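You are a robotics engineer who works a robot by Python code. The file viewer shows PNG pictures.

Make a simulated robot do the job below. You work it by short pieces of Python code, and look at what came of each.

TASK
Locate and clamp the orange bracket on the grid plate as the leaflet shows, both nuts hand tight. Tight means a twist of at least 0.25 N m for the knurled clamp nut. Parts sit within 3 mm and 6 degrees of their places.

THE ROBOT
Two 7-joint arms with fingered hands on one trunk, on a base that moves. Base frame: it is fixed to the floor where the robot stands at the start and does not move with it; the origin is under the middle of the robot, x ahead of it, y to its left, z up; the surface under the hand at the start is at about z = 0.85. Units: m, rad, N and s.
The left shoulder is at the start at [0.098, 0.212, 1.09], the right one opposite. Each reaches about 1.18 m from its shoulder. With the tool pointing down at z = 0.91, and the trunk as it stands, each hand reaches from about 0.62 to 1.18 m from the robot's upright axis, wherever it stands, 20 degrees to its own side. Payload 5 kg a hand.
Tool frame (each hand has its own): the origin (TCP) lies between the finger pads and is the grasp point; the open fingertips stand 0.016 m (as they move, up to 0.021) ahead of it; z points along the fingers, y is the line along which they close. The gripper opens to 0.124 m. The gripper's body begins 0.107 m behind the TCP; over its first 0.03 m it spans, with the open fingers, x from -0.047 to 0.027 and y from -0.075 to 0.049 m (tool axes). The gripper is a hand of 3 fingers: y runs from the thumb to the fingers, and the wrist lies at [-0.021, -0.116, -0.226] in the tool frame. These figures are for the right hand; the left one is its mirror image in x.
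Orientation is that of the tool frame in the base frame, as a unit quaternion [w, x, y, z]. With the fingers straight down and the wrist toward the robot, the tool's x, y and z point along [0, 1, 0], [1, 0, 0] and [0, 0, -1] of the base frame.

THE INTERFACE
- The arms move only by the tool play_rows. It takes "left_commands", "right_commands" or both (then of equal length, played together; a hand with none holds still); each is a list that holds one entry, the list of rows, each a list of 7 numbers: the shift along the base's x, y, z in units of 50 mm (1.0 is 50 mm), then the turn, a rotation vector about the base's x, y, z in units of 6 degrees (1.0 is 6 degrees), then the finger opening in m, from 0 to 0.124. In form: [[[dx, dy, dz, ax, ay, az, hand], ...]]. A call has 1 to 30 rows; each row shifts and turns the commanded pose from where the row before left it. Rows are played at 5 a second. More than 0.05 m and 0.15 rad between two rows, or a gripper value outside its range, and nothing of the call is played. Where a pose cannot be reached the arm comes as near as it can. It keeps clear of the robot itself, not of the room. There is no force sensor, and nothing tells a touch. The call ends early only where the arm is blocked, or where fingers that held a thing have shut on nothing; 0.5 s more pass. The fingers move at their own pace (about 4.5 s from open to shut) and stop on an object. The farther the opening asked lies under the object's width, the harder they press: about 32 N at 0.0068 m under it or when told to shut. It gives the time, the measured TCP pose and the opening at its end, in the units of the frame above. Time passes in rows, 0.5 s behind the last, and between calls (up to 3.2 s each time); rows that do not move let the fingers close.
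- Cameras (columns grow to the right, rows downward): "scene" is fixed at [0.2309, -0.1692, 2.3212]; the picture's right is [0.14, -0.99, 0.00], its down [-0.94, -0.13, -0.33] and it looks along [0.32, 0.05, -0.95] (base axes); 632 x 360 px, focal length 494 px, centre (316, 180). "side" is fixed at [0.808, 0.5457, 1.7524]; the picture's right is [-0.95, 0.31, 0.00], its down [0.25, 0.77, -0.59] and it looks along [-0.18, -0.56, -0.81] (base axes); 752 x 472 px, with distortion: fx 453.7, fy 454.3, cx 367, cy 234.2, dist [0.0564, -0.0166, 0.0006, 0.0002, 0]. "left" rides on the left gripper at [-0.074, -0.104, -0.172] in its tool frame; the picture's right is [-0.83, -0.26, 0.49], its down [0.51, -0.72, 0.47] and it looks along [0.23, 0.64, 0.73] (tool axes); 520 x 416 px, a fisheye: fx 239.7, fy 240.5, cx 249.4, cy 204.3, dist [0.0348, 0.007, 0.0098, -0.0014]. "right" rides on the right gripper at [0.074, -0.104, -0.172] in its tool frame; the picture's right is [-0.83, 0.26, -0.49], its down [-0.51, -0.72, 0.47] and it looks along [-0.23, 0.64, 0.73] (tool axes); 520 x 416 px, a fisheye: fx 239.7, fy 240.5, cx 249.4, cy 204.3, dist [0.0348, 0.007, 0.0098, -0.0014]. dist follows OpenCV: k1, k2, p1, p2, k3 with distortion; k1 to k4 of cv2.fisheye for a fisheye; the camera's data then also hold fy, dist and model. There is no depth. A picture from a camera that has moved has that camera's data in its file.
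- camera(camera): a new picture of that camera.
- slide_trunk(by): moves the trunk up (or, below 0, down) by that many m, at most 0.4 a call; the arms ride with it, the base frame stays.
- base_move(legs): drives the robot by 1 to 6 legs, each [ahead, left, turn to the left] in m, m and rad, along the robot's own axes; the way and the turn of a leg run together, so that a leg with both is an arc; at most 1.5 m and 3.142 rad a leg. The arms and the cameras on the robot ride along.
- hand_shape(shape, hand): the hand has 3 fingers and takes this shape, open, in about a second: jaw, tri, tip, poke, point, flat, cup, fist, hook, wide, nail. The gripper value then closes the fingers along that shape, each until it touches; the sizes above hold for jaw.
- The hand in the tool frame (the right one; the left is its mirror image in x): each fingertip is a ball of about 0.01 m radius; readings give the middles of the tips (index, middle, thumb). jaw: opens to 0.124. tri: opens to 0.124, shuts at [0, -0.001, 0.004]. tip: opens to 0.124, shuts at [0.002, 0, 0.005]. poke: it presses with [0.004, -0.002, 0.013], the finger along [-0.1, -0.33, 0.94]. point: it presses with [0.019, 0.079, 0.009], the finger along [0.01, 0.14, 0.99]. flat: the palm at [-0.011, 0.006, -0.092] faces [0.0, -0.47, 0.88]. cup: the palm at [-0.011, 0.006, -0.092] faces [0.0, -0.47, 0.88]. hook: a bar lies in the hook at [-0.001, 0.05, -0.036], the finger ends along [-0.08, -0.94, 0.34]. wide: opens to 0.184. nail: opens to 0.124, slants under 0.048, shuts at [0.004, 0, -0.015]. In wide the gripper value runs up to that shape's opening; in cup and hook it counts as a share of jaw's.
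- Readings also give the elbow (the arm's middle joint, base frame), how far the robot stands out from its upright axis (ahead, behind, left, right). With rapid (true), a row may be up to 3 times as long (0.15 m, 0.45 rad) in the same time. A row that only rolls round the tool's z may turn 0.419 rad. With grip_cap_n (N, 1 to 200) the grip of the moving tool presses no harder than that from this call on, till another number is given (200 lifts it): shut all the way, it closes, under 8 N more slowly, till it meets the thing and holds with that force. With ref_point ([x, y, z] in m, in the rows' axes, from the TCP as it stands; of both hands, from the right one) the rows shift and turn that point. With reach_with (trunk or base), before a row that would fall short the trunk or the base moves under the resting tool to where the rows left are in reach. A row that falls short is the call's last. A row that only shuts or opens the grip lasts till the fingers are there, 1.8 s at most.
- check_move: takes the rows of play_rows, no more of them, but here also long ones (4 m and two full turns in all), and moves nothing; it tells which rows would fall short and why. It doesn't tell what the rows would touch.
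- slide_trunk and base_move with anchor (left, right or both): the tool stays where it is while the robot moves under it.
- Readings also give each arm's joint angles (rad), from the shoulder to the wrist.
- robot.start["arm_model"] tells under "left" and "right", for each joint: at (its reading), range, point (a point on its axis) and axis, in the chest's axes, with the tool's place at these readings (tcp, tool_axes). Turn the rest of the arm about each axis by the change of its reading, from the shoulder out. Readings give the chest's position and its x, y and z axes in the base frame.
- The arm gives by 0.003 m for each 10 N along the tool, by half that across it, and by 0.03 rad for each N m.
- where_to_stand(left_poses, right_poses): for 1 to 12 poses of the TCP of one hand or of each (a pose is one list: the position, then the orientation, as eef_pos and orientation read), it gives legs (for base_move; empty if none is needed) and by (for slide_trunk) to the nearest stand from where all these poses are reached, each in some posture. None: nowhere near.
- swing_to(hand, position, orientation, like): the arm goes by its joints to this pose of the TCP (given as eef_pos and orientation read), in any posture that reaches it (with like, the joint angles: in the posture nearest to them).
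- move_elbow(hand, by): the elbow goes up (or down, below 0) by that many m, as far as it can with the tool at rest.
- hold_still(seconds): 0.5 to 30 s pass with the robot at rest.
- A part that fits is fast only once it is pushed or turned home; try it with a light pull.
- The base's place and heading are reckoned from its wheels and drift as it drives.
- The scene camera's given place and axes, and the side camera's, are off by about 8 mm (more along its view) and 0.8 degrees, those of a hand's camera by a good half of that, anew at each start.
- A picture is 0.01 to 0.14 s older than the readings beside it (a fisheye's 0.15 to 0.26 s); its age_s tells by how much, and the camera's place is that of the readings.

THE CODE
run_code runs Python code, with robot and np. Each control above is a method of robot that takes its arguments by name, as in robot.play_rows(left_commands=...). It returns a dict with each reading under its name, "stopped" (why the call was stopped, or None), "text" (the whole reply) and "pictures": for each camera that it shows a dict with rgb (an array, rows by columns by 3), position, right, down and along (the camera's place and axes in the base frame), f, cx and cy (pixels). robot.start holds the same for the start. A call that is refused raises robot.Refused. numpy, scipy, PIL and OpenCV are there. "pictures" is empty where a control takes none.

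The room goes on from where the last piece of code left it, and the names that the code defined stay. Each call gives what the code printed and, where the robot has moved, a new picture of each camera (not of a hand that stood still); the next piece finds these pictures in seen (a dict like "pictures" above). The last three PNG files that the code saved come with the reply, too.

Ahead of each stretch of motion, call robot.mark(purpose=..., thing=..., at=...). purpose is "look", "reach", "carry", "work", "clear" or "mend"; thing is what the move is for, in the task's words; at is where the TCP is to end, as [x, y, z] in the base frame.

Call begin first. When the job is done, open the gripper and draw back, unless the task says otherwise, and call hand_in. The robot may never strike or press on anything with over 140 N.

Request:
begin()

```text
The code runs in /workdir/runs/start0.
t: 0.0
left_eef_pos: [0.5661, 0.3155, 1.1686]
left_orientation: [0.0, 0.707, 0.707, 0.0]
left_opening: 0.1235
left_shape: jaw
left_fingertips: [[-0.0092, 0.0708, 0.0044], [0.016, 0.0708, 0.006], [0.0004, -0.0721, 0.0015]]
left_joint angles: [2.014, 1.089, -0.504, 2.203, 1.445, -2.011, 0.892]
left_elbow: [0.3365, 0.6293, 1.08]
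right_eef_pos: [0.6579, -0.2212, 1.1515]
right_orientation: [0.0, 0.707, 0.707, 0.001]
right_opening: 0.1236
right_shape: jaw
right_fingertips: [[0.0094, 0.071, 0.0042], [-0.0164, 0.0724, 0.0054], [0.0, -0.072, 0.0022]]
right_joint angles: [2.096, 0.852, -0.721, 2.077, -1.894, 1.986, -2.19]
right_elbow: [0.4325, -0.5554, 1.0798]
trunk travel left (down, up): [-0.279, 0.284]
robot x, y, heading: [0.0008, 0.0025, 0.003]
stands out: [0.754, 0.297, 0.723, 0.651]
chest position: [0.0813, -0.0006, 1.1034]
chest axes: [[0.8095, 0.0, -0.5871], [0.0, 1.0, 0.0], [0.5871, 0.0, 0.8095]]
at 0 s; pictures: scene, right, left, side
```

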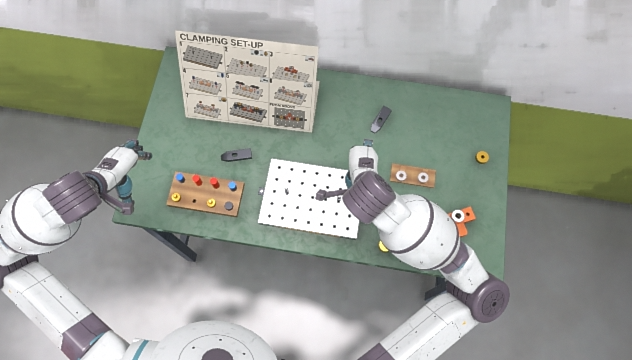

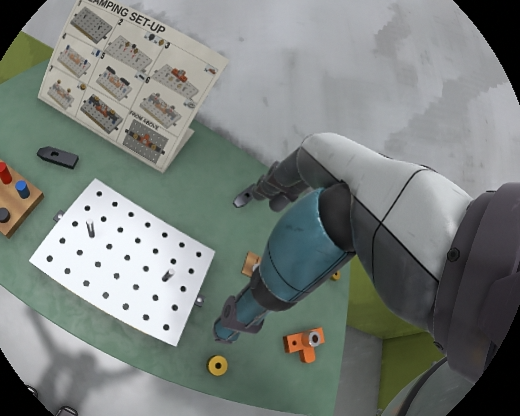

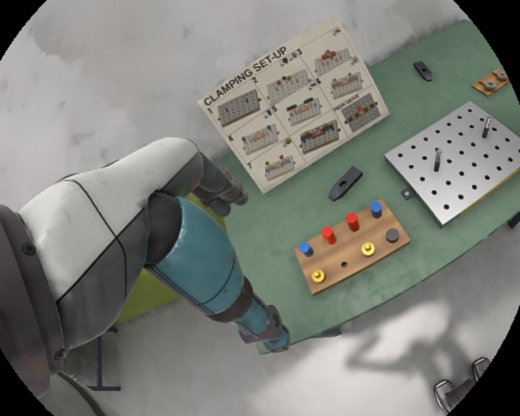

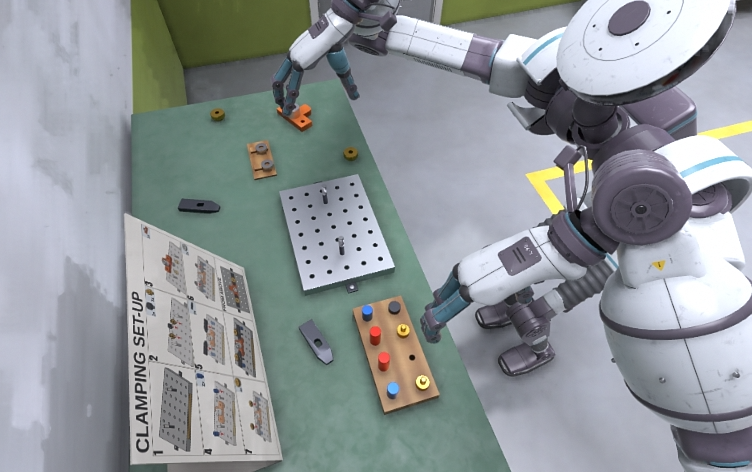

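```python
from PIL import Image
import cv2, os
print(os.getcwd())
P=robot.start['pictures']
for k,v in P.items():
    print(k,{a:(b if a!='rgb' else b.shape) for a,b in v.items()})
    Image.fromarray(v['rgb']).save(f'start_{k}.png')
print([k for k in robot.start])
print(robot.start['arm_model'])
def crop(p,box,s,name):
    im=Image.fromarray(p['rgb'] if isinstance(p,dict) else p).crop(box)
    im=im.resize((int(im.width*s),int(im.height*s)),Image.LANCZOS); im.save(name)
crop(P['scene'],(165,20,335,140),7,'a.png')
crop(P['right'],(30,0,240,180),6,'b.png')
crop(P['left'],(190,10,400,200),6,'c.png')
```

```text
/workdir/runs/start0
scene {'position': array([ 0.2309, -0.1692,  2.3212]), 'right': array([ 0.139 , -0.9903,  0.    ]), 'down': array([-0.9361, -0.1314, -0.3263]), 'along': array([ 0.3231,  0.0454, -0.9453]), 'f': 494.5, 'cx': 316.0, 'cy': 180.0, 'age_s': 0.088, 'rgb': (360, 632, 3)}
right {'position': array([ 0.5549, -0.1469,  1.3215]), 'right': array([ 0.2614, -0.8305,  0.4919]), 'down': array([-0.7211, -0.5068, -0.4723]), 'along': array([ 0.6416, -0.2312, -0.7313]), 'f': 239.7, 'cx': 249.4, 'cy': 204.3, 'fy': 240.5, 'dist': array([ 0.0348,  0.007 ,  0.0098, -0.0014]), 'model': 'fisheye', 'age_s': 0.252, 'rgb': (416, 520, 3)}
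left {'position': array([0.4621, 0.2432, 1.3393]), 'right': array([-0.261 , -0.8297, -0.4935]), 'down': array([-0.7214,  0.5073, -0.4714]), 'along': array([ 0.6415,  0.233 , -0.7309]), 'f': 239.7, 'cx': 249.4, 'cy': 204.3, 'fy': 240.5, 'dist': array([ 0.0348,  0.007 ,  0.0098, -0.0014]), 'model': 'fisheye', 'age_s': 0.195, 'rgb': (416, 520, 3)}
side {'position': array([0.808 , 0.5457, 1.7524]), 'right': array([-0.9522,  0.3056,  0.    ]), 'down': array([ 0.246 ,  0.7665, -0.5932]), 'along': array([-0.1813, -0.5648, -0.8051]), 'f': 453.7, 'cx': 367.0, 'cy': 234.2, 'fy': 454.3, 'dist': array([ 0.0564, -0.0166,  0.0006,  0.0002,  0.    ]), 'model': 'radial', 'age_s': 0.087, 'rgb': (472, 752, 3)}
['stopped', 'text', 't', 'left_eef_pos', 'left_orientation', 'left_opening', 'left_shape', 'left_fingertips', 'left_joint angles', 'left_elbow', 'right_eef_pos', 'right_orientation', 'right_opening', 'right_shape', 'right_fingertips', 'right_joint angles', 'right_elbow', 'trunk travel left (down, up)', 'robot x, y, heading', 'stands out', 'chest position', 'chest axes', 'pictures', 'arm_model']
{'left': {'at': [2.01498, 1.08856, -0.50353, 2.20313, 1.44583, -2.0101, 0.89186], 'range': [[-1.15192, 2.96706], [-0.40143, 2.56563], [-2.56563, 2.56563], [0.03491, 2.51327], [-2.86234, 2.86234], [-2.00713, 2.00713], [-3.00197, 3.00197]], 'point': [[0.02, 0.1279, 0.0], [0.02, 0.2117, 0.0], [0.0801, 0.3389, 0.0286], [0.2207, 0.6275, 0.1303], [0.1992, 0.5489, 0.2512], [0.1272, 0.3375, 0.4519], [0.1798, 0.3375, 0.4358]], 'axis': [[0.0, -1.0, 0.0], [-0.4297, 0.0, 0.903], [-0.4188, -0.8859, -0.1993], [0.908, -0.4062, -0.1023], [0.2397, 0.7041, -0.6684], [-0.2277, -0.6285, -0.7438], [-0.9561, -0.0003, 0.293]], 'slides': [False, False, False, False, False, False, False], 'tcp': [0.3533, 0.3162, 0.3374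], 'tool_axes': [[-0.0005, 1.0, -0.0005], [0.8094, 0.0007, 0.5872], [0.5872, -0.0001, -0.8094]]}, 'right': {'at': [2.09544, 0.8512, -0.7203, 2.07729, -1.89316, 1.98618, -2.19039], 'range': [[-1.15192, 2.96706], [-0.40143, 2.56563], [-2.56563, 2.56563], [0.03491, 2.51327], [-2.86234, 2.86234], [-2.00713, 2.00713], [-3.00197, 3.00197]], 'point': [[0.02, -0.128, 0.0], [0.02, -0.2117, 0.0], [0.1019, -0.3197, 0.0474], [0.2948, -0.5559, 0.1902], [0.281, -0.4667, 0.3047], [0.2118, -0.243, 0.4927], [0.2644, -0.243, 0.4766]], 'axis': [[0.0, -1.0, 0.0], [0.5009, 0.0, -0.8655], [0.5704, -0.7521, 0.3301], [-0.8196, -0.4954, 0.2877], [-0.2305, 0.745, 0.626], [-0.2378, 0.5807, -0.7786], [0.9564, -0.0001, -0.2922]], 'slides': [False, False, False, False, False, False, False], 'tcp': [0.4381, -0.2217, 0.3783], 'tool_axes': [[0.0001, 1.0, -0.0001], [0.8089, 0.0, 0.588], [0.588, -0.0001, -0.8089]]}}
at 0 s; pictures: a.png, b.png, c.png
```

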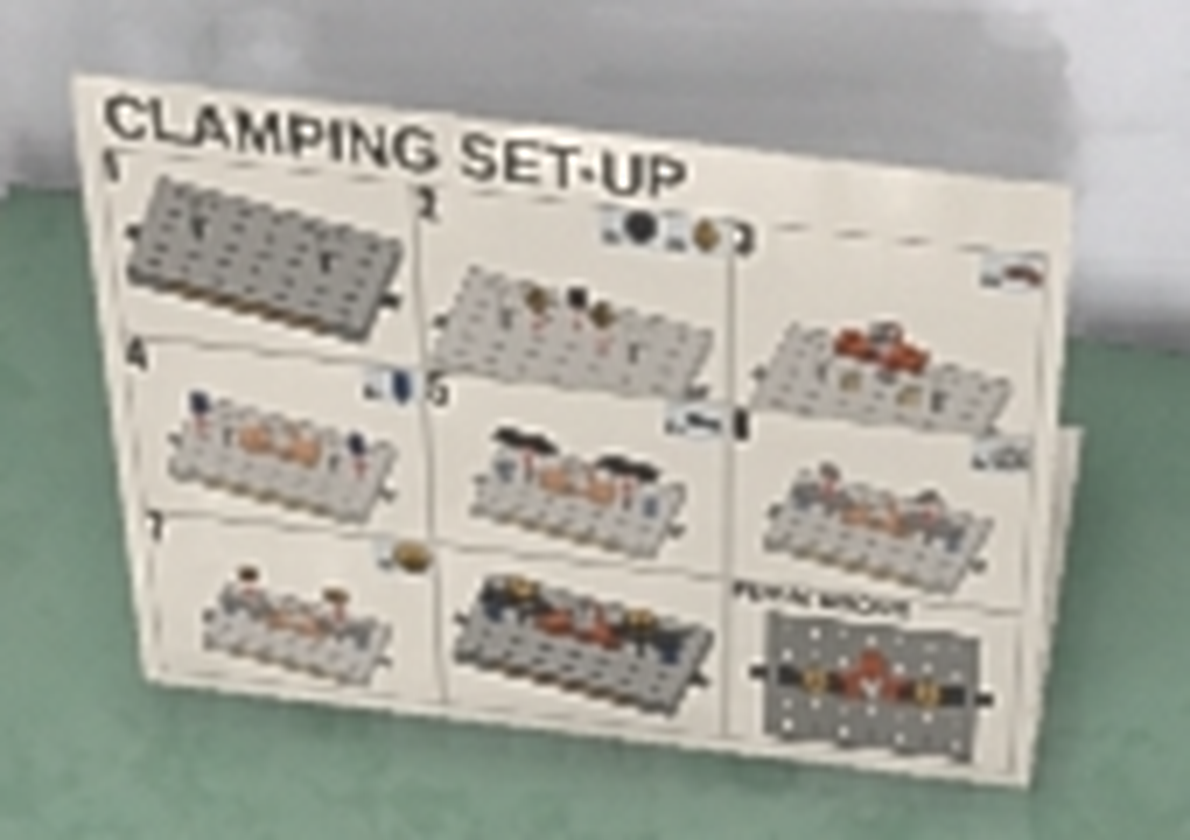

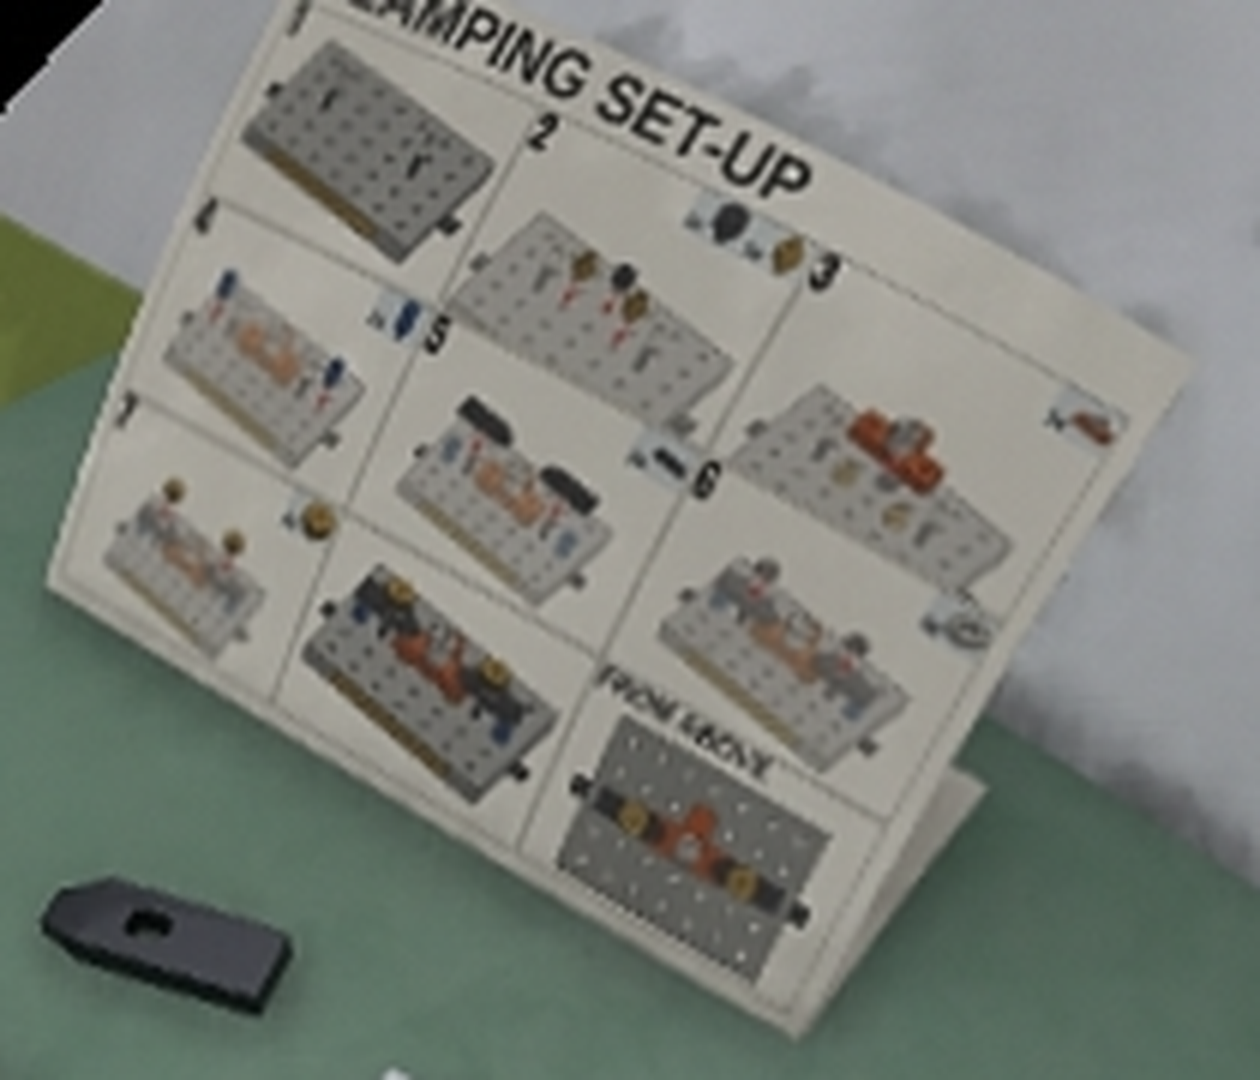

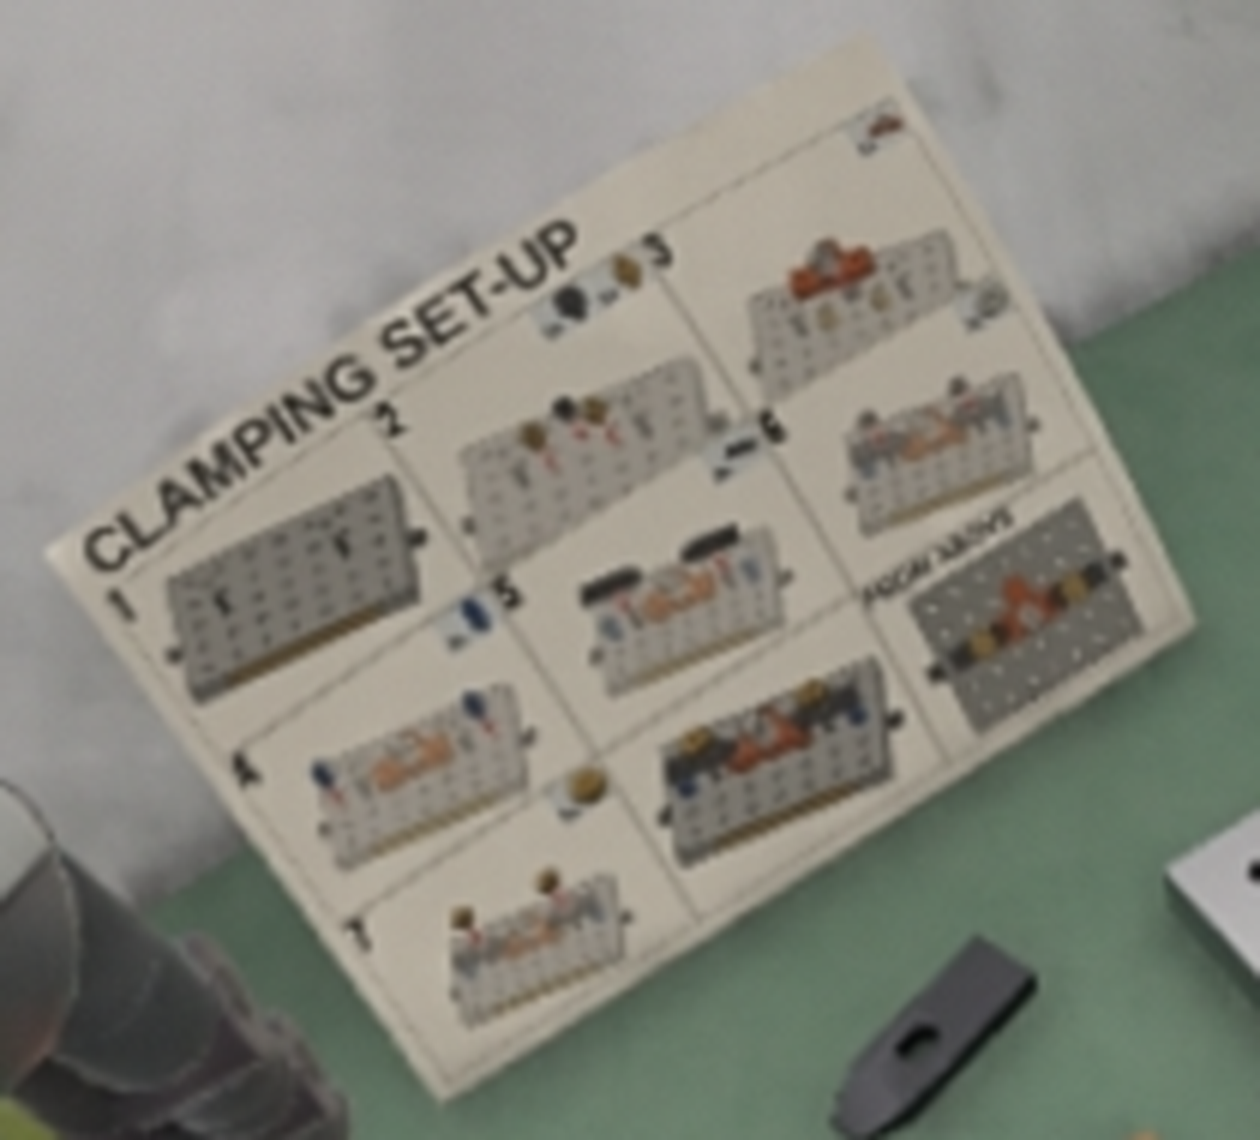

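```python
im=Image.fromarray(P['side']['rgb']).crop((115,205,295,472)).rotate(-90,expand=True)
im.resize((im.width*5,im.height*5),Image.LANCZOS).save('a.png')
crop(P['side'],(270,160,460,420),5,'b.png')
crop(P['side'],(165,90,375,230),6,'c.png')
```

```text
at 0 s; pictures: a.png, b.png, c.png
```

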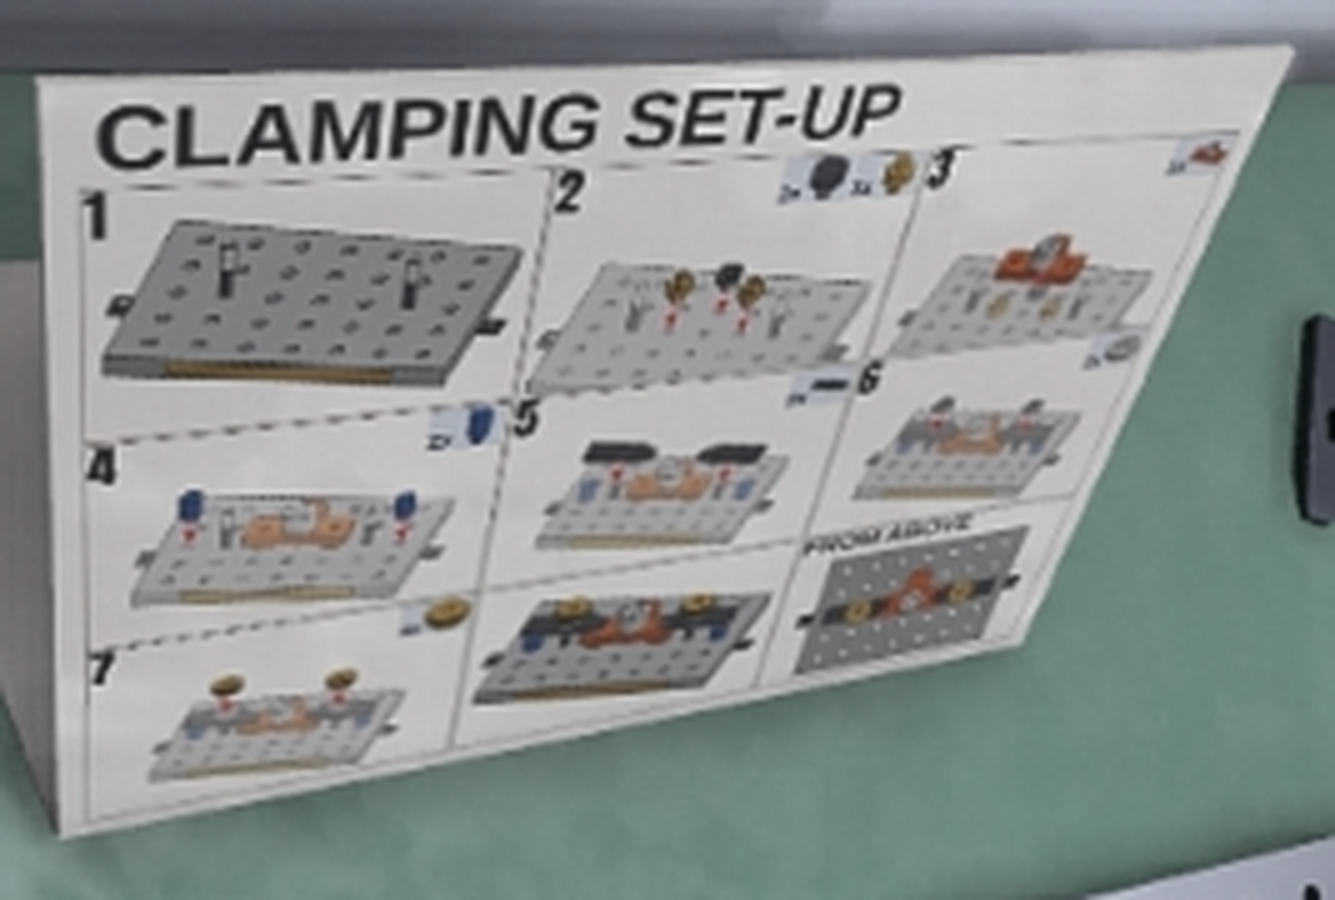

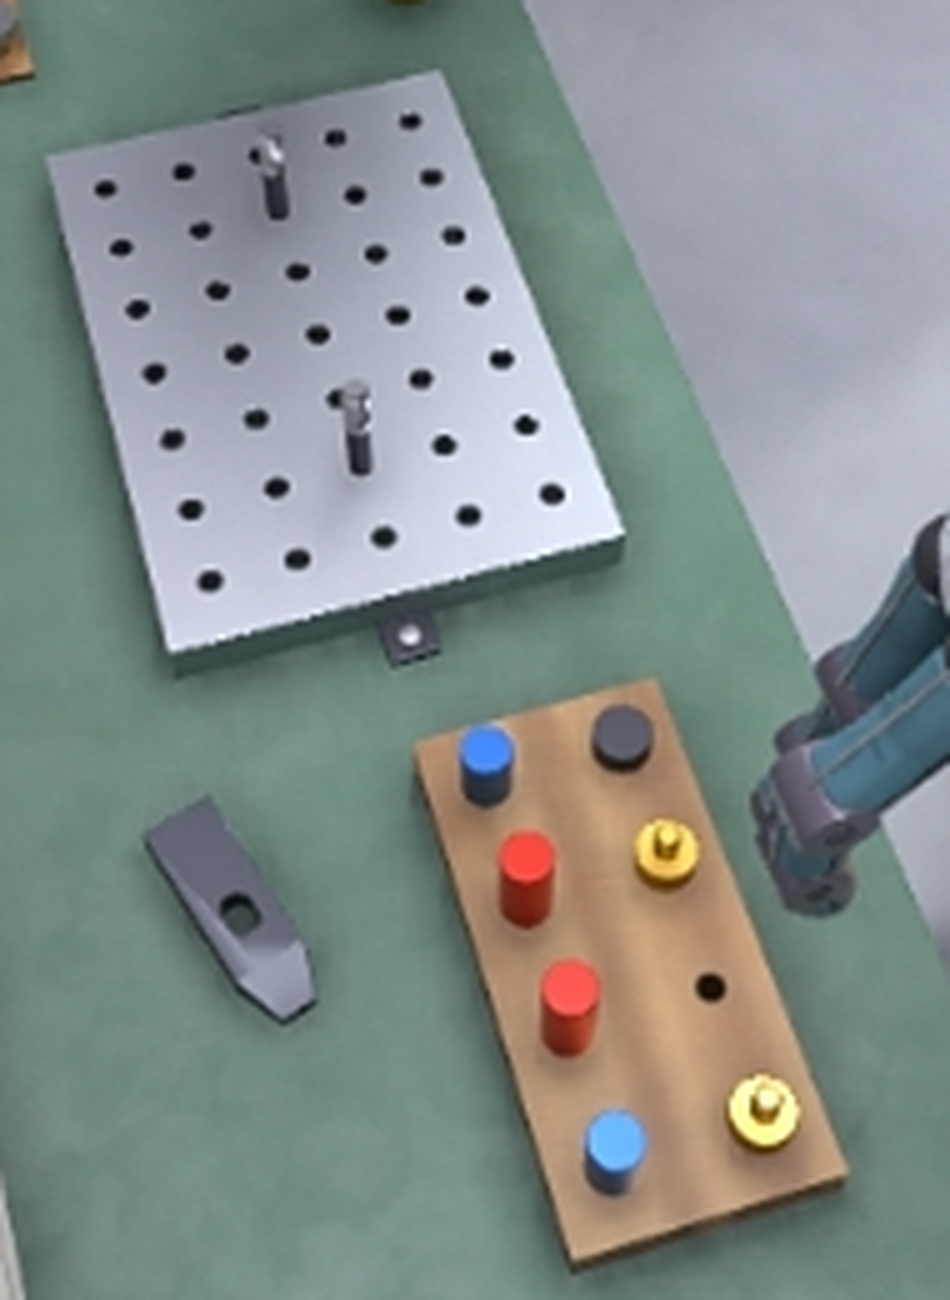

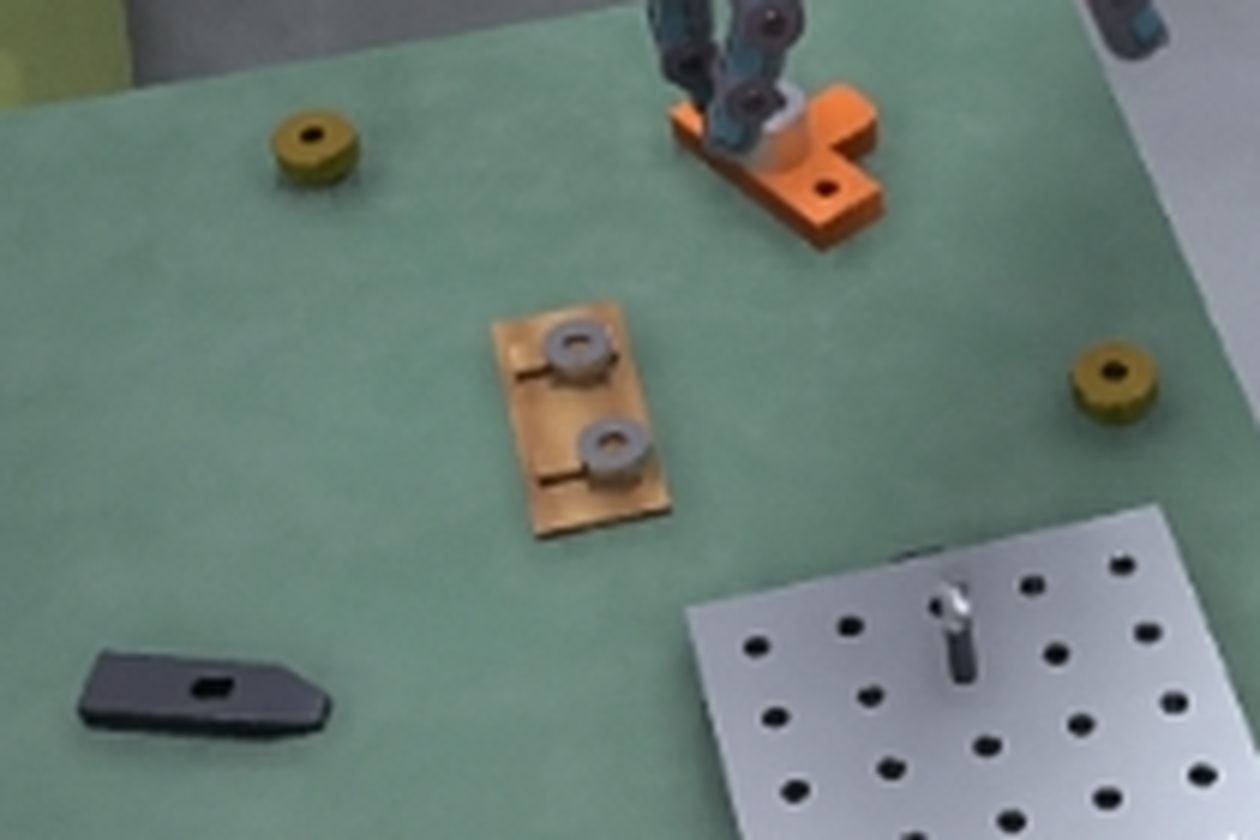

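```python
from scipy.spatial.transform import Rotation as Rot
from scipy.optimize import least_squares
r=robot.camera(camera='side'); print(r.keys()); print(r['text'])
a=r['pictures']['side']['rgb'].astype(float); b=P['side']['rgb'].astype(float)
print(np.std(a-b))
r2=robot.camera(camera='side'); print(np.std(a-r2['pictures']['side']['rgb']))
def camR(p): 
    R=np.stack([p['right'],p['down'],p['along']],1).astype(float)
    u,s,vt=np.linalg.svd(R); return u@vt
def proj_c(p,Xc):
    Xc=np.atleast_2d(Xc); f=p['f']; fy=p.get('fy',f); m=p.get('model')
    if m=='fisheye':
        r=np.hypot(Xc[:,0],Xc[:,1]); th=np.arctan2(r,Xc[:,2]); k=p['dist']
        td=th*(1+k[0]*th**2+k[1]*th**4+k[2]*th**6+k[3]*th**8); s=td/np.maximum(r,1e-12)
        x=Xc[:,0]*s;y=Xc[:,1]*s
    else:
        x=Xc[:,0]/Xc[:,2];y=Xc[:,1]/Xc[:,2]
        if m=='radial':
            k1,k2,p1,p2,k3=p['dist']; r2=x*x+y*y; d=1+k1*r2+k2*r2**2+k3*r2**3
            x,y=x*d+2*p1*x*y+p2*(r2+2*x*x), y*d+p1*(r2+2*y*y)+2*p2*x*y
    return np.stack([f*x+p['cx'],fy*y+p['cy']],1)
def ray_c(p,uv):
    uv=np.atleast_2d(np.array(uv,float)); f=p['f']; fy=p.get('fy',f); m=p.get('model')
    x=(uv[:,0]-p['cx'])/f; y=(uv[:,1]-p['cy'])/fy
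    if m=='fisheye':
        td=np.hypot(x,y); th=td.copy(); k=p['dist']
        for _ in range(20):
            F=th*(1+k[0]*th**2+k[1]*th**4+k[2]*th**6+k[3]*th**8)-td
            th-=F/(1+3*k[0]*th**2+5*k[1]*th**4+7*k[2]*th**6+9*k[3]*th**8)
        s=np.sin(th)/np.maximum(td,1e-12); return np.stack([x*s,y*s,np.cos(th)],1)
    if m=='radial':
        k1,k2,p1,p2,k3=p['dist']; x0,y0=x.copy(),y.copy()
        for _ in range(30):
            r2=x*x+y*y; d=1+k1*r2+k2*r2**2+k3*r2**3
            x,y=(x0-(2*p1*x*y+p2*(r2+2*x*x)))/d,(y0-(p1*(r2+2*y*y)+2*p2*x*y))/d
    v=np.stack([x,y,np.ones_like(x)],1); return v/np.linalg.norm(v,axis=1,keepdims=True)
def pose(p):
    if 'R' in p: return p['R'],p['T']
    return camR(p),np.array(p['position'],float)
def proj(p,X):
    R,T=pose(p); return proj_c(p,(np.atleast_2d(X)-T)@R)
def onz(p,uv,z):
    R,T=pose(p); d=ray_c(p,uv)@R.T; return T+d*((z-T[2])/d[:,2])[:,None]
def tri(obs):
    A=np.zeros((3,3));b=np.zeros(3)
    for p,uv in obs:
        R,T=pose(p); d=(ray_c(p,uv)@R.T)[0]; M=np.eye(3)-np.outer(d,d); A+=M;b+=M@T
    X=np.linalg.solve(A,b)
    s=least_squares(lambda X:np.concatenate([proj(p,X)[0]-np.array(uv) for p,uv in obs]),X)
    return s.x,s.fun
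np.set_printoptions(precision=4,suppress=True,linewidth=150)
print(onz(P['side'],[[270+105/5,160+188/5],[270+410/5,160+121/5],[270+210/5,160+581/5],[270+552/5,160+494/5]],0.87))
crop(P['scene'],(150,130,400,250),6,'a.png')
crop(P['right'],(0,130,260,390),5,'b.png')
crop(P['left'],(280,50,520,310),5,'c.png')
```

```text
dict_keys(['stopped', 'text', 'taken', 'pictures'])
taken
1.1294181092720437
1.1284727020693703
[[ 0.7592 -0.2438  0.87  ]
 [ 0.597  -0.2406  0.87  ]
 [ 0.7636  0.0007  0.87  ]
 [ 0.6013  0.0036  0.87  ]]
at 0 s; pictures: a.png, b.png, c.png
```

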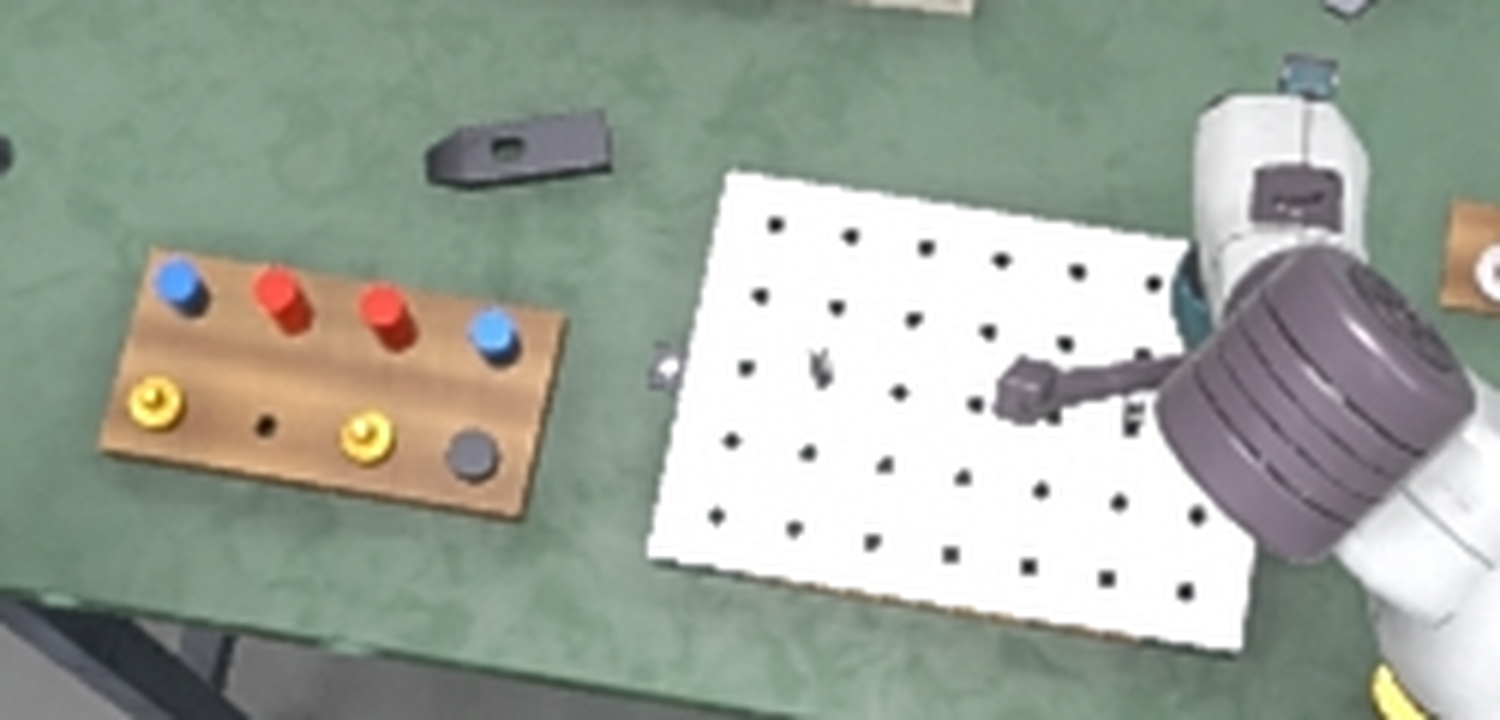

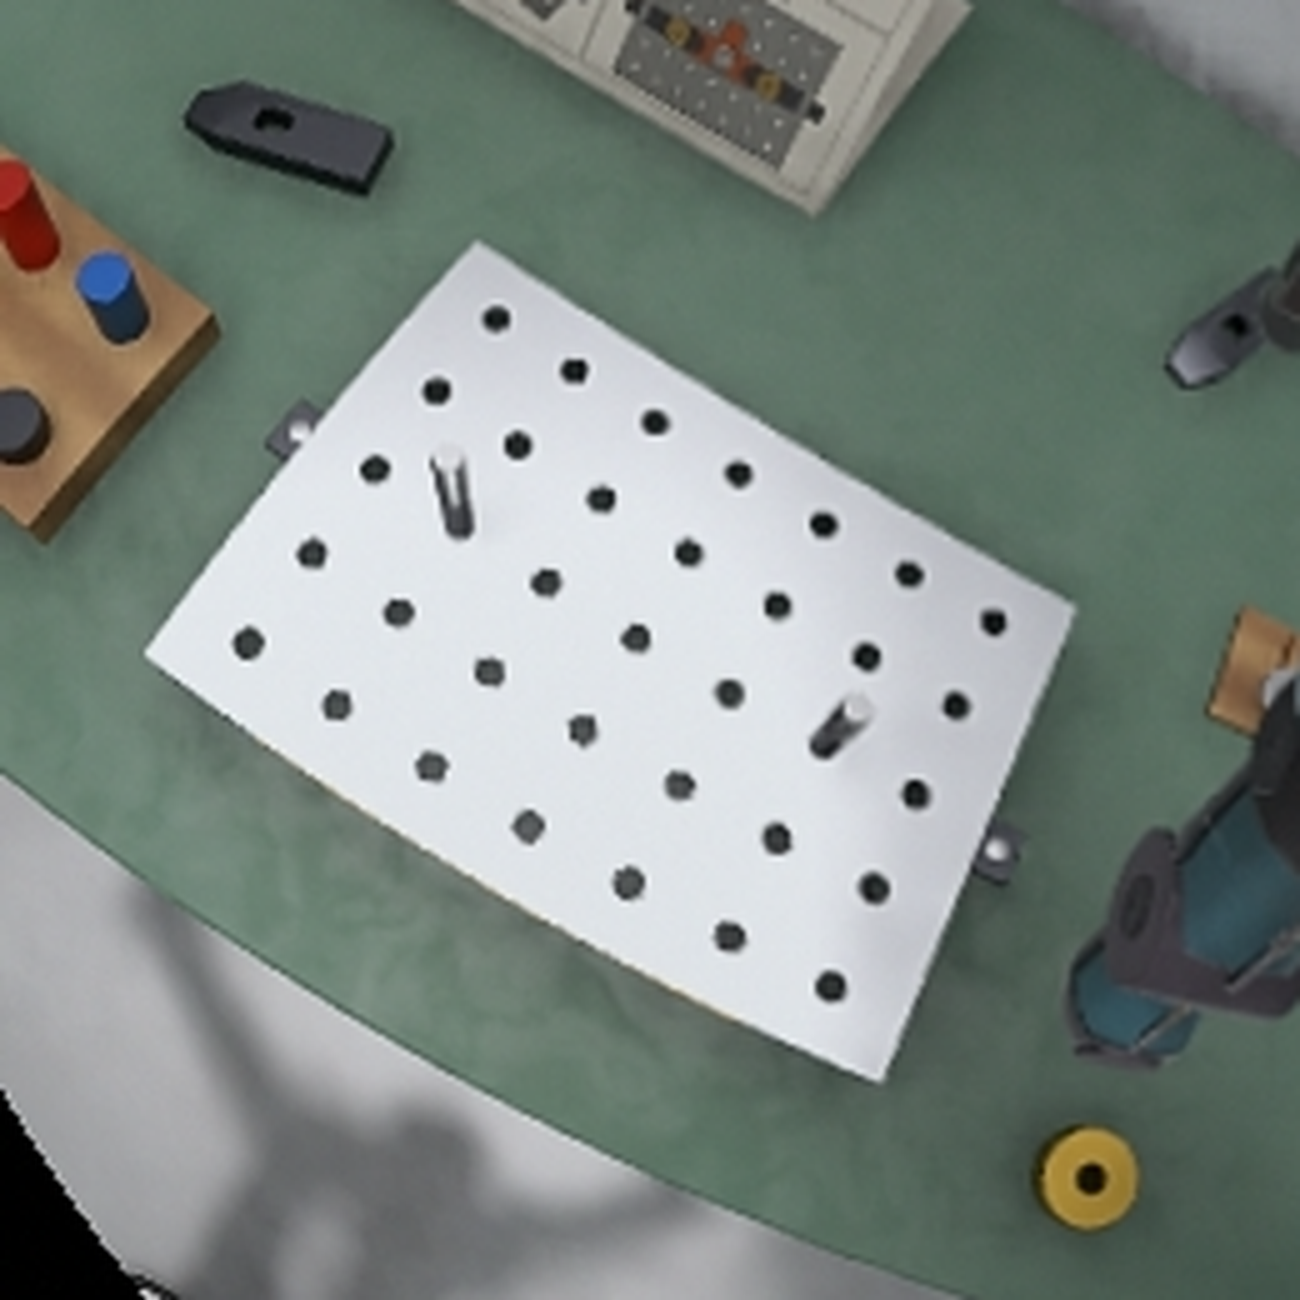

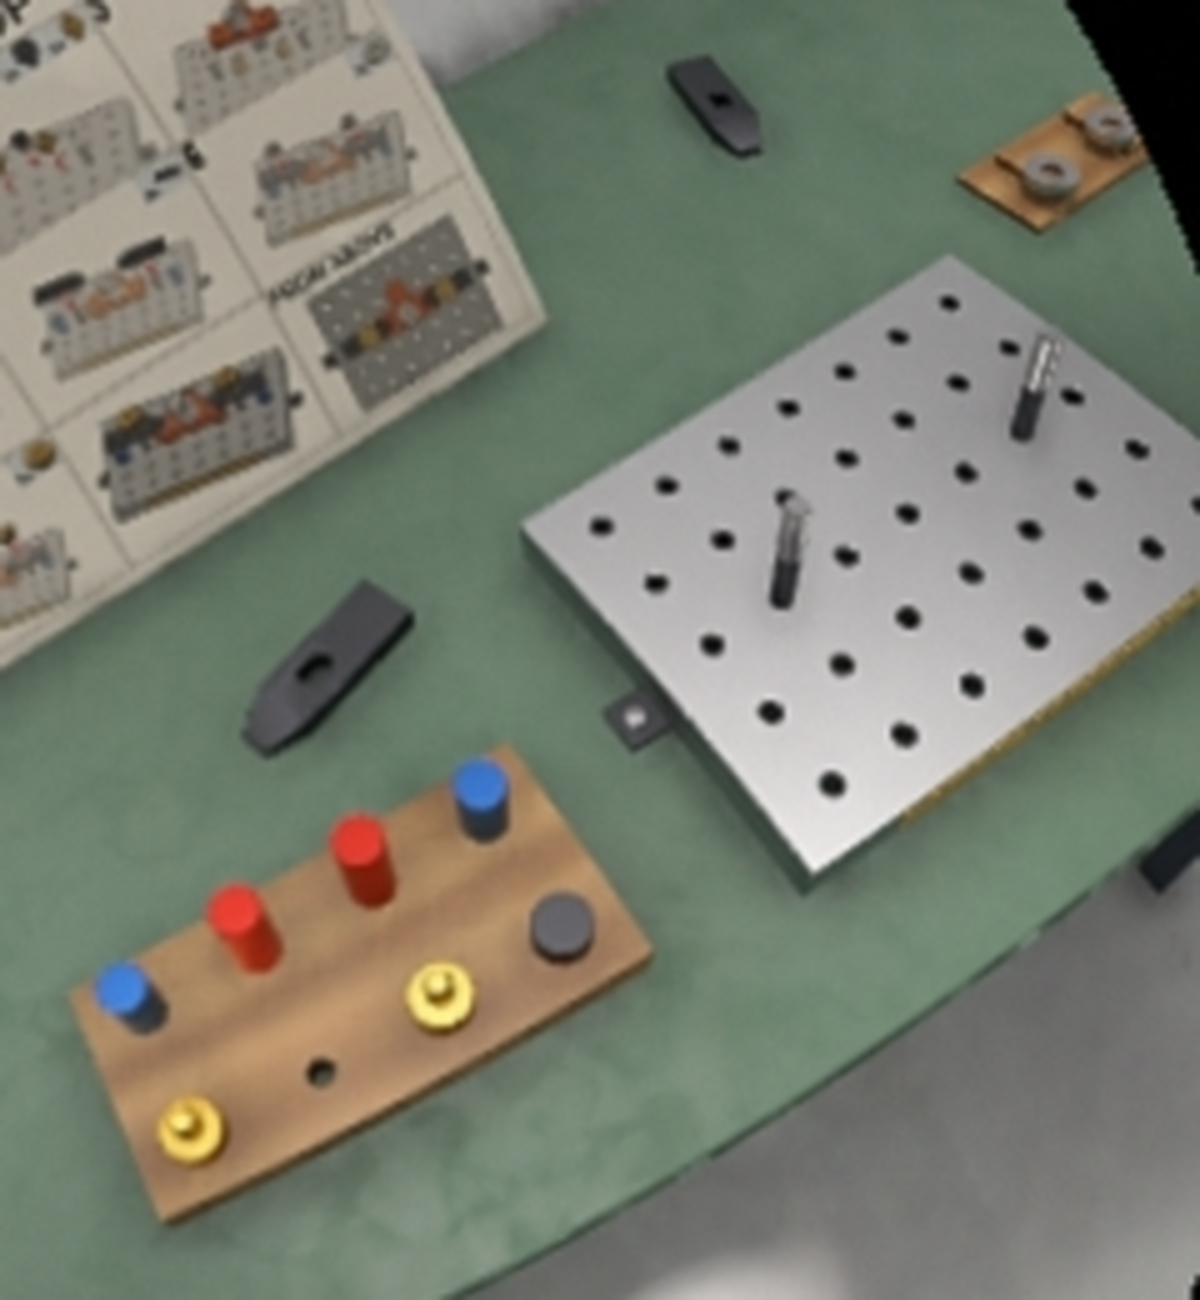

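```python
from scipy import ndimage as ndi
def snap(cam,n=4):
    ps=[robot.camera(camera=cam)['pictures'][cam] for _ in range(n)]
    p=dict(ps[-1]); p['rgbf']=np.mean([q['rgb'].astype(float) for q in ps],0); p['rgb']=np.clip(p['rgbf']+.5,0,255).astype(np.uint8); p['cam']=cam
    return p
S0={c:snap(c,6) for c in ['scene','side','left','right']}
for c in S0: print(c,S0[c]['position'],P[c]['position'],S0[c]['along'],P[c]['along'])
def grid(pl,i,j,dz=0):
    # i: column -3..3 (to robot's left +), j: row -2..2 (away +)
    x,y,z,a,pt=pl[:5]; c,s=np.cos(a),np.sin(a)
    return np.array([x+pt*(c*j-s*i),y+pt*(s*j+c*i),z+dz])
IJ=[(i,j) for i in range(-3,4) for j in range(-2,3) if not(j==0 and abs(i)==2)]
def blob(p,uv,rad):
    g=p['rgb'].astype(float).mean(2); H,W=g.shape; u,v=uv
    for it in range(4):
        R=int(np.ceil(rad*1.6+2.5)); x0,y0=int(u)-R,int(v)-R
        if x0<0 or y0<0 or x0+2*R+1>W or y0+2*R+1>H: return None
        w=g[y0:y0+2*R+1,x0:x0+2*R+1]; yy,xx=np.mgrid[y0:y0+2*R+1,x0:x0+2*R+1]+.5
        d=np.hypot(xx-u,yy-v); ring=(d>rad*1.3+1.2)&(d<rad*1.6+2.5)
        bg=np.median(w[ring]); ins=d<=rad*1.3+1.2; lo=w[ins].min()
        if bg-lo<25: return None
        wt=np.clip(((bg-w)/(bg-lo)-0.15)/0.55,0,1)*ins
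        u,v=(wt*xx).sum()/wt.sum(),(wt*yy).sum()/wt.sum()
    return np.array([u,v]),np.std(w[ring])/(bg-lo),wt.sum()
seed={'side':{(-3,2):(270+105/5,160+188/5),(-3,-2):(270+410/5,160+121/5),(3,2):(270+210/5,160+581/5),(3,-2):(270+552/5,160+494/5)},
'scene':{(3,2):(150+776/6,130+224/6),(3,-2):(150+716/6,130+516/6),(-3,-2):(150+1186/6,130+591/6),(-2,2):(150+1153/6,130+284/6)},
'right':{(3,2):(497/5,130+318/5),(3,-2):(248/5,130+643/5),(-3,-2):(830/5,130+986/5),(-3,2):(993/5,130+622/5)},
'left':{(3,2):(280+601/5,50+526/5),(3,-2):(280+832/5,50+784/5),(-3,2):(280+949/5,50+302/5),(-2,-2):(280+1152/5,50+548/5)}}
def ideal(p,uv):
    d=ray_c(p,uv); return d[:,:2]/d[:,2:]
H0={}
for c,sd in seed.items():
    p=S0[c]; Hm,_=cv2.findHomography(np.array(list(sd.keys()),float),ideal(p,list(sd.values())))
    H0[c]={}
    for ij in IJ:
        q=Hm@np.array([*ij,1.]); uv=proj_c(p,q/q[2])[0]
        b=blob(p,uv,{'scene':1.5,'side':2.4,'left':2.4,'right':3}[c])
        if b and b[1]<0.09 and np.linalg.norm(b[0]-uv)<0.7: H0[c][ij]=b[0]
    print(c,len(H0[c]))
def corr(p,d):
    q=dict(p); R=camR(p); q['R']=R@Rot.from_rotvec(d[3:6]).as_matrix(); q['T']=np.array(p['position'])+R@d[:3]; return q
def res(x,fix=None):
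    pl=x[:5].copy(); out=[]
    if fix: out.append([(pl[4]-fix)*1e6])
    for k,c in enumerate(S0):
        d=x[5+6*k:11+6*k]; q=corr(S0[c],d)
        out.append((proj(q,[grid(pl,*ij) for ij in H0[c]])-np.array(list(H0[c].values()))).ravel()/0.1)
        s=1 if c in('scene','side') else .55
        out+= [d[:3]/(0.006*s),d[3:]/(0.009*s)]
    return np.concatenate(out)
x0=np.r_[0.68,-0.12,0.875,0,0.04,np.zeros(24)]
for fix in (None,0.04):
    s=least_squares(res,x0,args=(fix,),loss='soft_l1',x_scale='jac'); print(s.x[:5]*1000,np.std(s.fun)); print(s.x[5:].reshape(4,6))
    print(np.sqrt(np.diag(np.linalg.inv(s.jac.T@s.jac)))[:5]*1000)
```

```text
scene [ 0.2309 -0.1692  2.3212] [ 0.2309 -0.1692  2.3212] [ 0.3231  0.0454 -0.9453] [ 0.3231  0.0454 -0.9453]
side [0.808  0.5457 1.7524] [0.808  0.5457 1.7524] [-0.1813 -0.5648 -0.8051] [-0.1813 -0.5648 -0.8051]
left [0.4621 0.2432 1.3393] [0.4621 0.2432 1.3393] [ 0.6415  0.233  -0.7309] [ 0.6415  0.233  -0.7309]
right [ 0.5549 -0.1469  1.3215] [ 0.5549 -0.1469  1.3215] [ 0.6416 -0.2312 -0.7313] [ 0.6416 -0.2312 -0.7313]
side 31
scene 24
right 33
left 29
[ 677.9765 -104.6823  874.3566  -14.97     39.8509] 0.5996641734253886
[[ 0.0026 -0.0003 -0.002   0.0054  0.0034 -0.01  ]
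 [ 0.006   0.0032  0.0075 -0.0041 -0.0006 -0.0017]
 [-0.0013 -0.0007  0.0043  0.0002  0.0012 -0.0004]
 [ 0.0014  0.0003 -0.0028 -0.0069 -0.0002  0.0001]]
[3.3042 2.6893 4.9287 3.2512 0.2373]
[ 678.9504 -105.338   872.0071  -14.9727   40.    ] 0.5997384291293751
[[ 0.0031 -0.0003 -0.0051  0.0055  0.0036 -0.01  ]
 [ 0.0052  0.0044  0.0055 -0.0041 -0.0007 -0.0017]
 [-0.0015 -0.0003  0.005   0.0002  0.0012 -0.0004]
 [ 0.0019  0.0006 -0.0018 -0.007  -0.0002  0.0001]]
[2.7268 2.5739 2.8581 3.2414 0.001 ]
at 0 s; pictures: none, as the robot has not moved
```

```python
PL=s.x[:5].copy(); D={c:s.x[5+6*k:11+6*k].copy() for k,c in enumerate(S0)}
C0={c:corr(S0[c],D[c]) for c in S0}
from PIL import ImageDraw
def view(p,X,half,s=None,lines=(),size=420,gain=1.0,ticks=True):
    uv=proj(p,X)[0] if len(X)==3 else np.array(X,float)
    x0,y0=int(round(uv[0]-half)),int(round(uv[1]-half)); s=s or size/(2*half)
    a=np.clip((p['rgb']/255.)**(1/gain)*255,0,255).astype(np.uint8)
    im=Image.fromarray(a).crop((x0,y0,x0+2*half,y0+2*half)).resize((int(2*half*s),int(2*half*s)),Image.BICUBIC)
    d=ImageDraw.Draw(im)
    for L in lines:
        col=(0,255,255)
        if isinstance(L,tuple): L,col=L
        q=(proj(p,L)-[x0,y0])*s
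        if len(q)==1: d.ellipse([q[0,0]-2,q[0,1]-2,q[0,0]+2,q[0,1]+2],outline=col)
        else: d.line([tuple(z) for z in q],fill=col,width=1)
    if ticks:
        st=5 if half<=20 else (10 if half<=50 else 20)
        for u in range(-(-x0//st)*st,x0+2*half,st): d.line([((u-x0)*s,0),((u-x0)*s,6)],fill=(255,255,0)); d.text(((u-x0)*s+2,5),str(u),fill=(255,255,0))
        for v in range(-(-y0//st)*st,y0+2*half,st): d.line([(0,(v-y0)*s),(6,(v-y0)*s)],fill=(255,255,0)); d.text((8,(v-y0)*s-5),str(v),fill=(255,255,0))
    return im
def sheet(ims,name,nc=4):
    w=max(i.width for i in ims);h=max(i.height for i in ims); nr=-(-len(ims)//nc)
    o=Image.new('RGB',(w*min(nc,len(ims)),h*nr))
    for k,i in enumerate(ims): o.paste(i,((k%nc)*w,(k//nc)*h))
    o.save(name)
def circ(c,r,z=None,R=np.eye(3)):
    t=np.linspace(0,2*np.pi,49); c=np.array([c[0],c[1],c[2] if z is None else z]); return c+np.stack([r*np.cos(t),r*np.sin(t),0*t],1)@R.T
sd=lambda u,v:(C0['side'],(270+u/5,160+v/5)); lf=lambda u,v:(C0['left'],(280+u/5,50+v/5)); rt=lambda u,v:(C0['right'],(u/5,130+v/5)); sc=lambda u,v:(C0['scene'],(150+u/6,130+v/6)); sd2=lambda u,v:(C0['side'],(165+u/6,90+v/6))
T0={}
for n,o in {'blueR':[sd(487,749),lf(481,785),rt(105,277),sc(492,331)],
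 'blueL':[sd(615,1139),lf(124,989),sc(177,281)],
 'redR':[sd(527,856),lf(359,841),sc(382,305)],
 'button':[sd(622,732),lf(563,922),sc(472,452)],
 'pinR':[sd(667,834),lf(440,984),sc(364,431)],
 'pinL':[sd(767,1097),lf(183,1120),sc(153,396)],
 'hole':[sd(710,987),lf(321,1072),sc(266,426)],
 'rackc':[sd(416,745),lf(506,744),rt(213,311),sc(567,315)],
 'studL':[sd(355,391),lf(796,503),rt(448,458)],
 'studR':[sd(269,145),lf(1049,342),rt(857,708)],
 'clampLhole':[sd(240,914),lf(314,667),rt(273,122),sc(507,149)],
 'clampRhole':[sd2(212,687),lf(721,100),rt(1236,326)],
 'nutN':[sd2(1114,371),rt(1091,1178)],
 'wash1':[sd2(613,441),lf(1051,171)],
 'wash2':[sd2(578,341),lf(1111,123)],
 'screw':[sd(409,634),lf(635,717),rt(300,432),sc(668,367)],
 'pc':[sd(622,533),lf(813,873),rt(145,653),sc(648,556)],
 }.items():
    X,f=tri(o); T0[n]=X; print(n,X,np.abs(f).max().round(2))
print(grid(PL,2,0),grid(PL,-2,0))
sheet([view(C0[c],T0[n],15) for n in('button','pinR','blueR') for c in C0],'a.png')
sheet([view(C0['scene'],(462,222),25),view(C0['right'],(305,344),30),view(C0['side'],(295,117),25),view(C0['scene'],(413,176),28),view(C0['side'],(262,158),25),view(C0['left'],(492,80),25),view(C0['side'],(351,153),12),view(C0['right'],(218,365),15),view(C0['scene'],(482,157),12)],'b.png',3)
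sheet([view(C0[c],T0[n]-[0,0,.025],20) for n in('studL','studR') for c in C0],'c.png')
```

```text
blueR [0.6727 0.142  0.8984] 0.23
blueL [0.6752 0.3063 0.8974] 0.2
redR [0.6734 0.1968 0.9113] 0.21
button [0.6129 0.1429 0.8808] 0.15
pinR [0.6134 0.197  0.892 ] 0.17
pinL [0.6153 0.3071 0.8925] 0.34
hole [0.6146 0.2529 0.8673] 0.13
rackc [0.697  0.1147 0.8665] 0.62
studL [ 0.6808 -0.0253  0.9338] 0.51
studR [ 0.6793 -0.1856  0.9266] 1.05
clampLhole [0.7857 0.1634 0.8608] 0.36
clampRhole [ 0.9773 -0.2818  0.8618] 0.18
nutN [ 0.5659 -0.3431  0.869 ] 0.02
wash1 [ 0.7926 -0.3679  0.8679] 0.24
wash2 [ 0.7962 -0.4354  0.8688] 0.23
screw [0.6813 0.0566 0.8541] 0.35
pc [0.5766 0.0459 0.872 ] 0.41
[ 0.6801 -0.0253  0.872 ] [ 0.6778 -0.1853  0.872 ]
at 0 s; pictures: a.png, b.png, c.png
```

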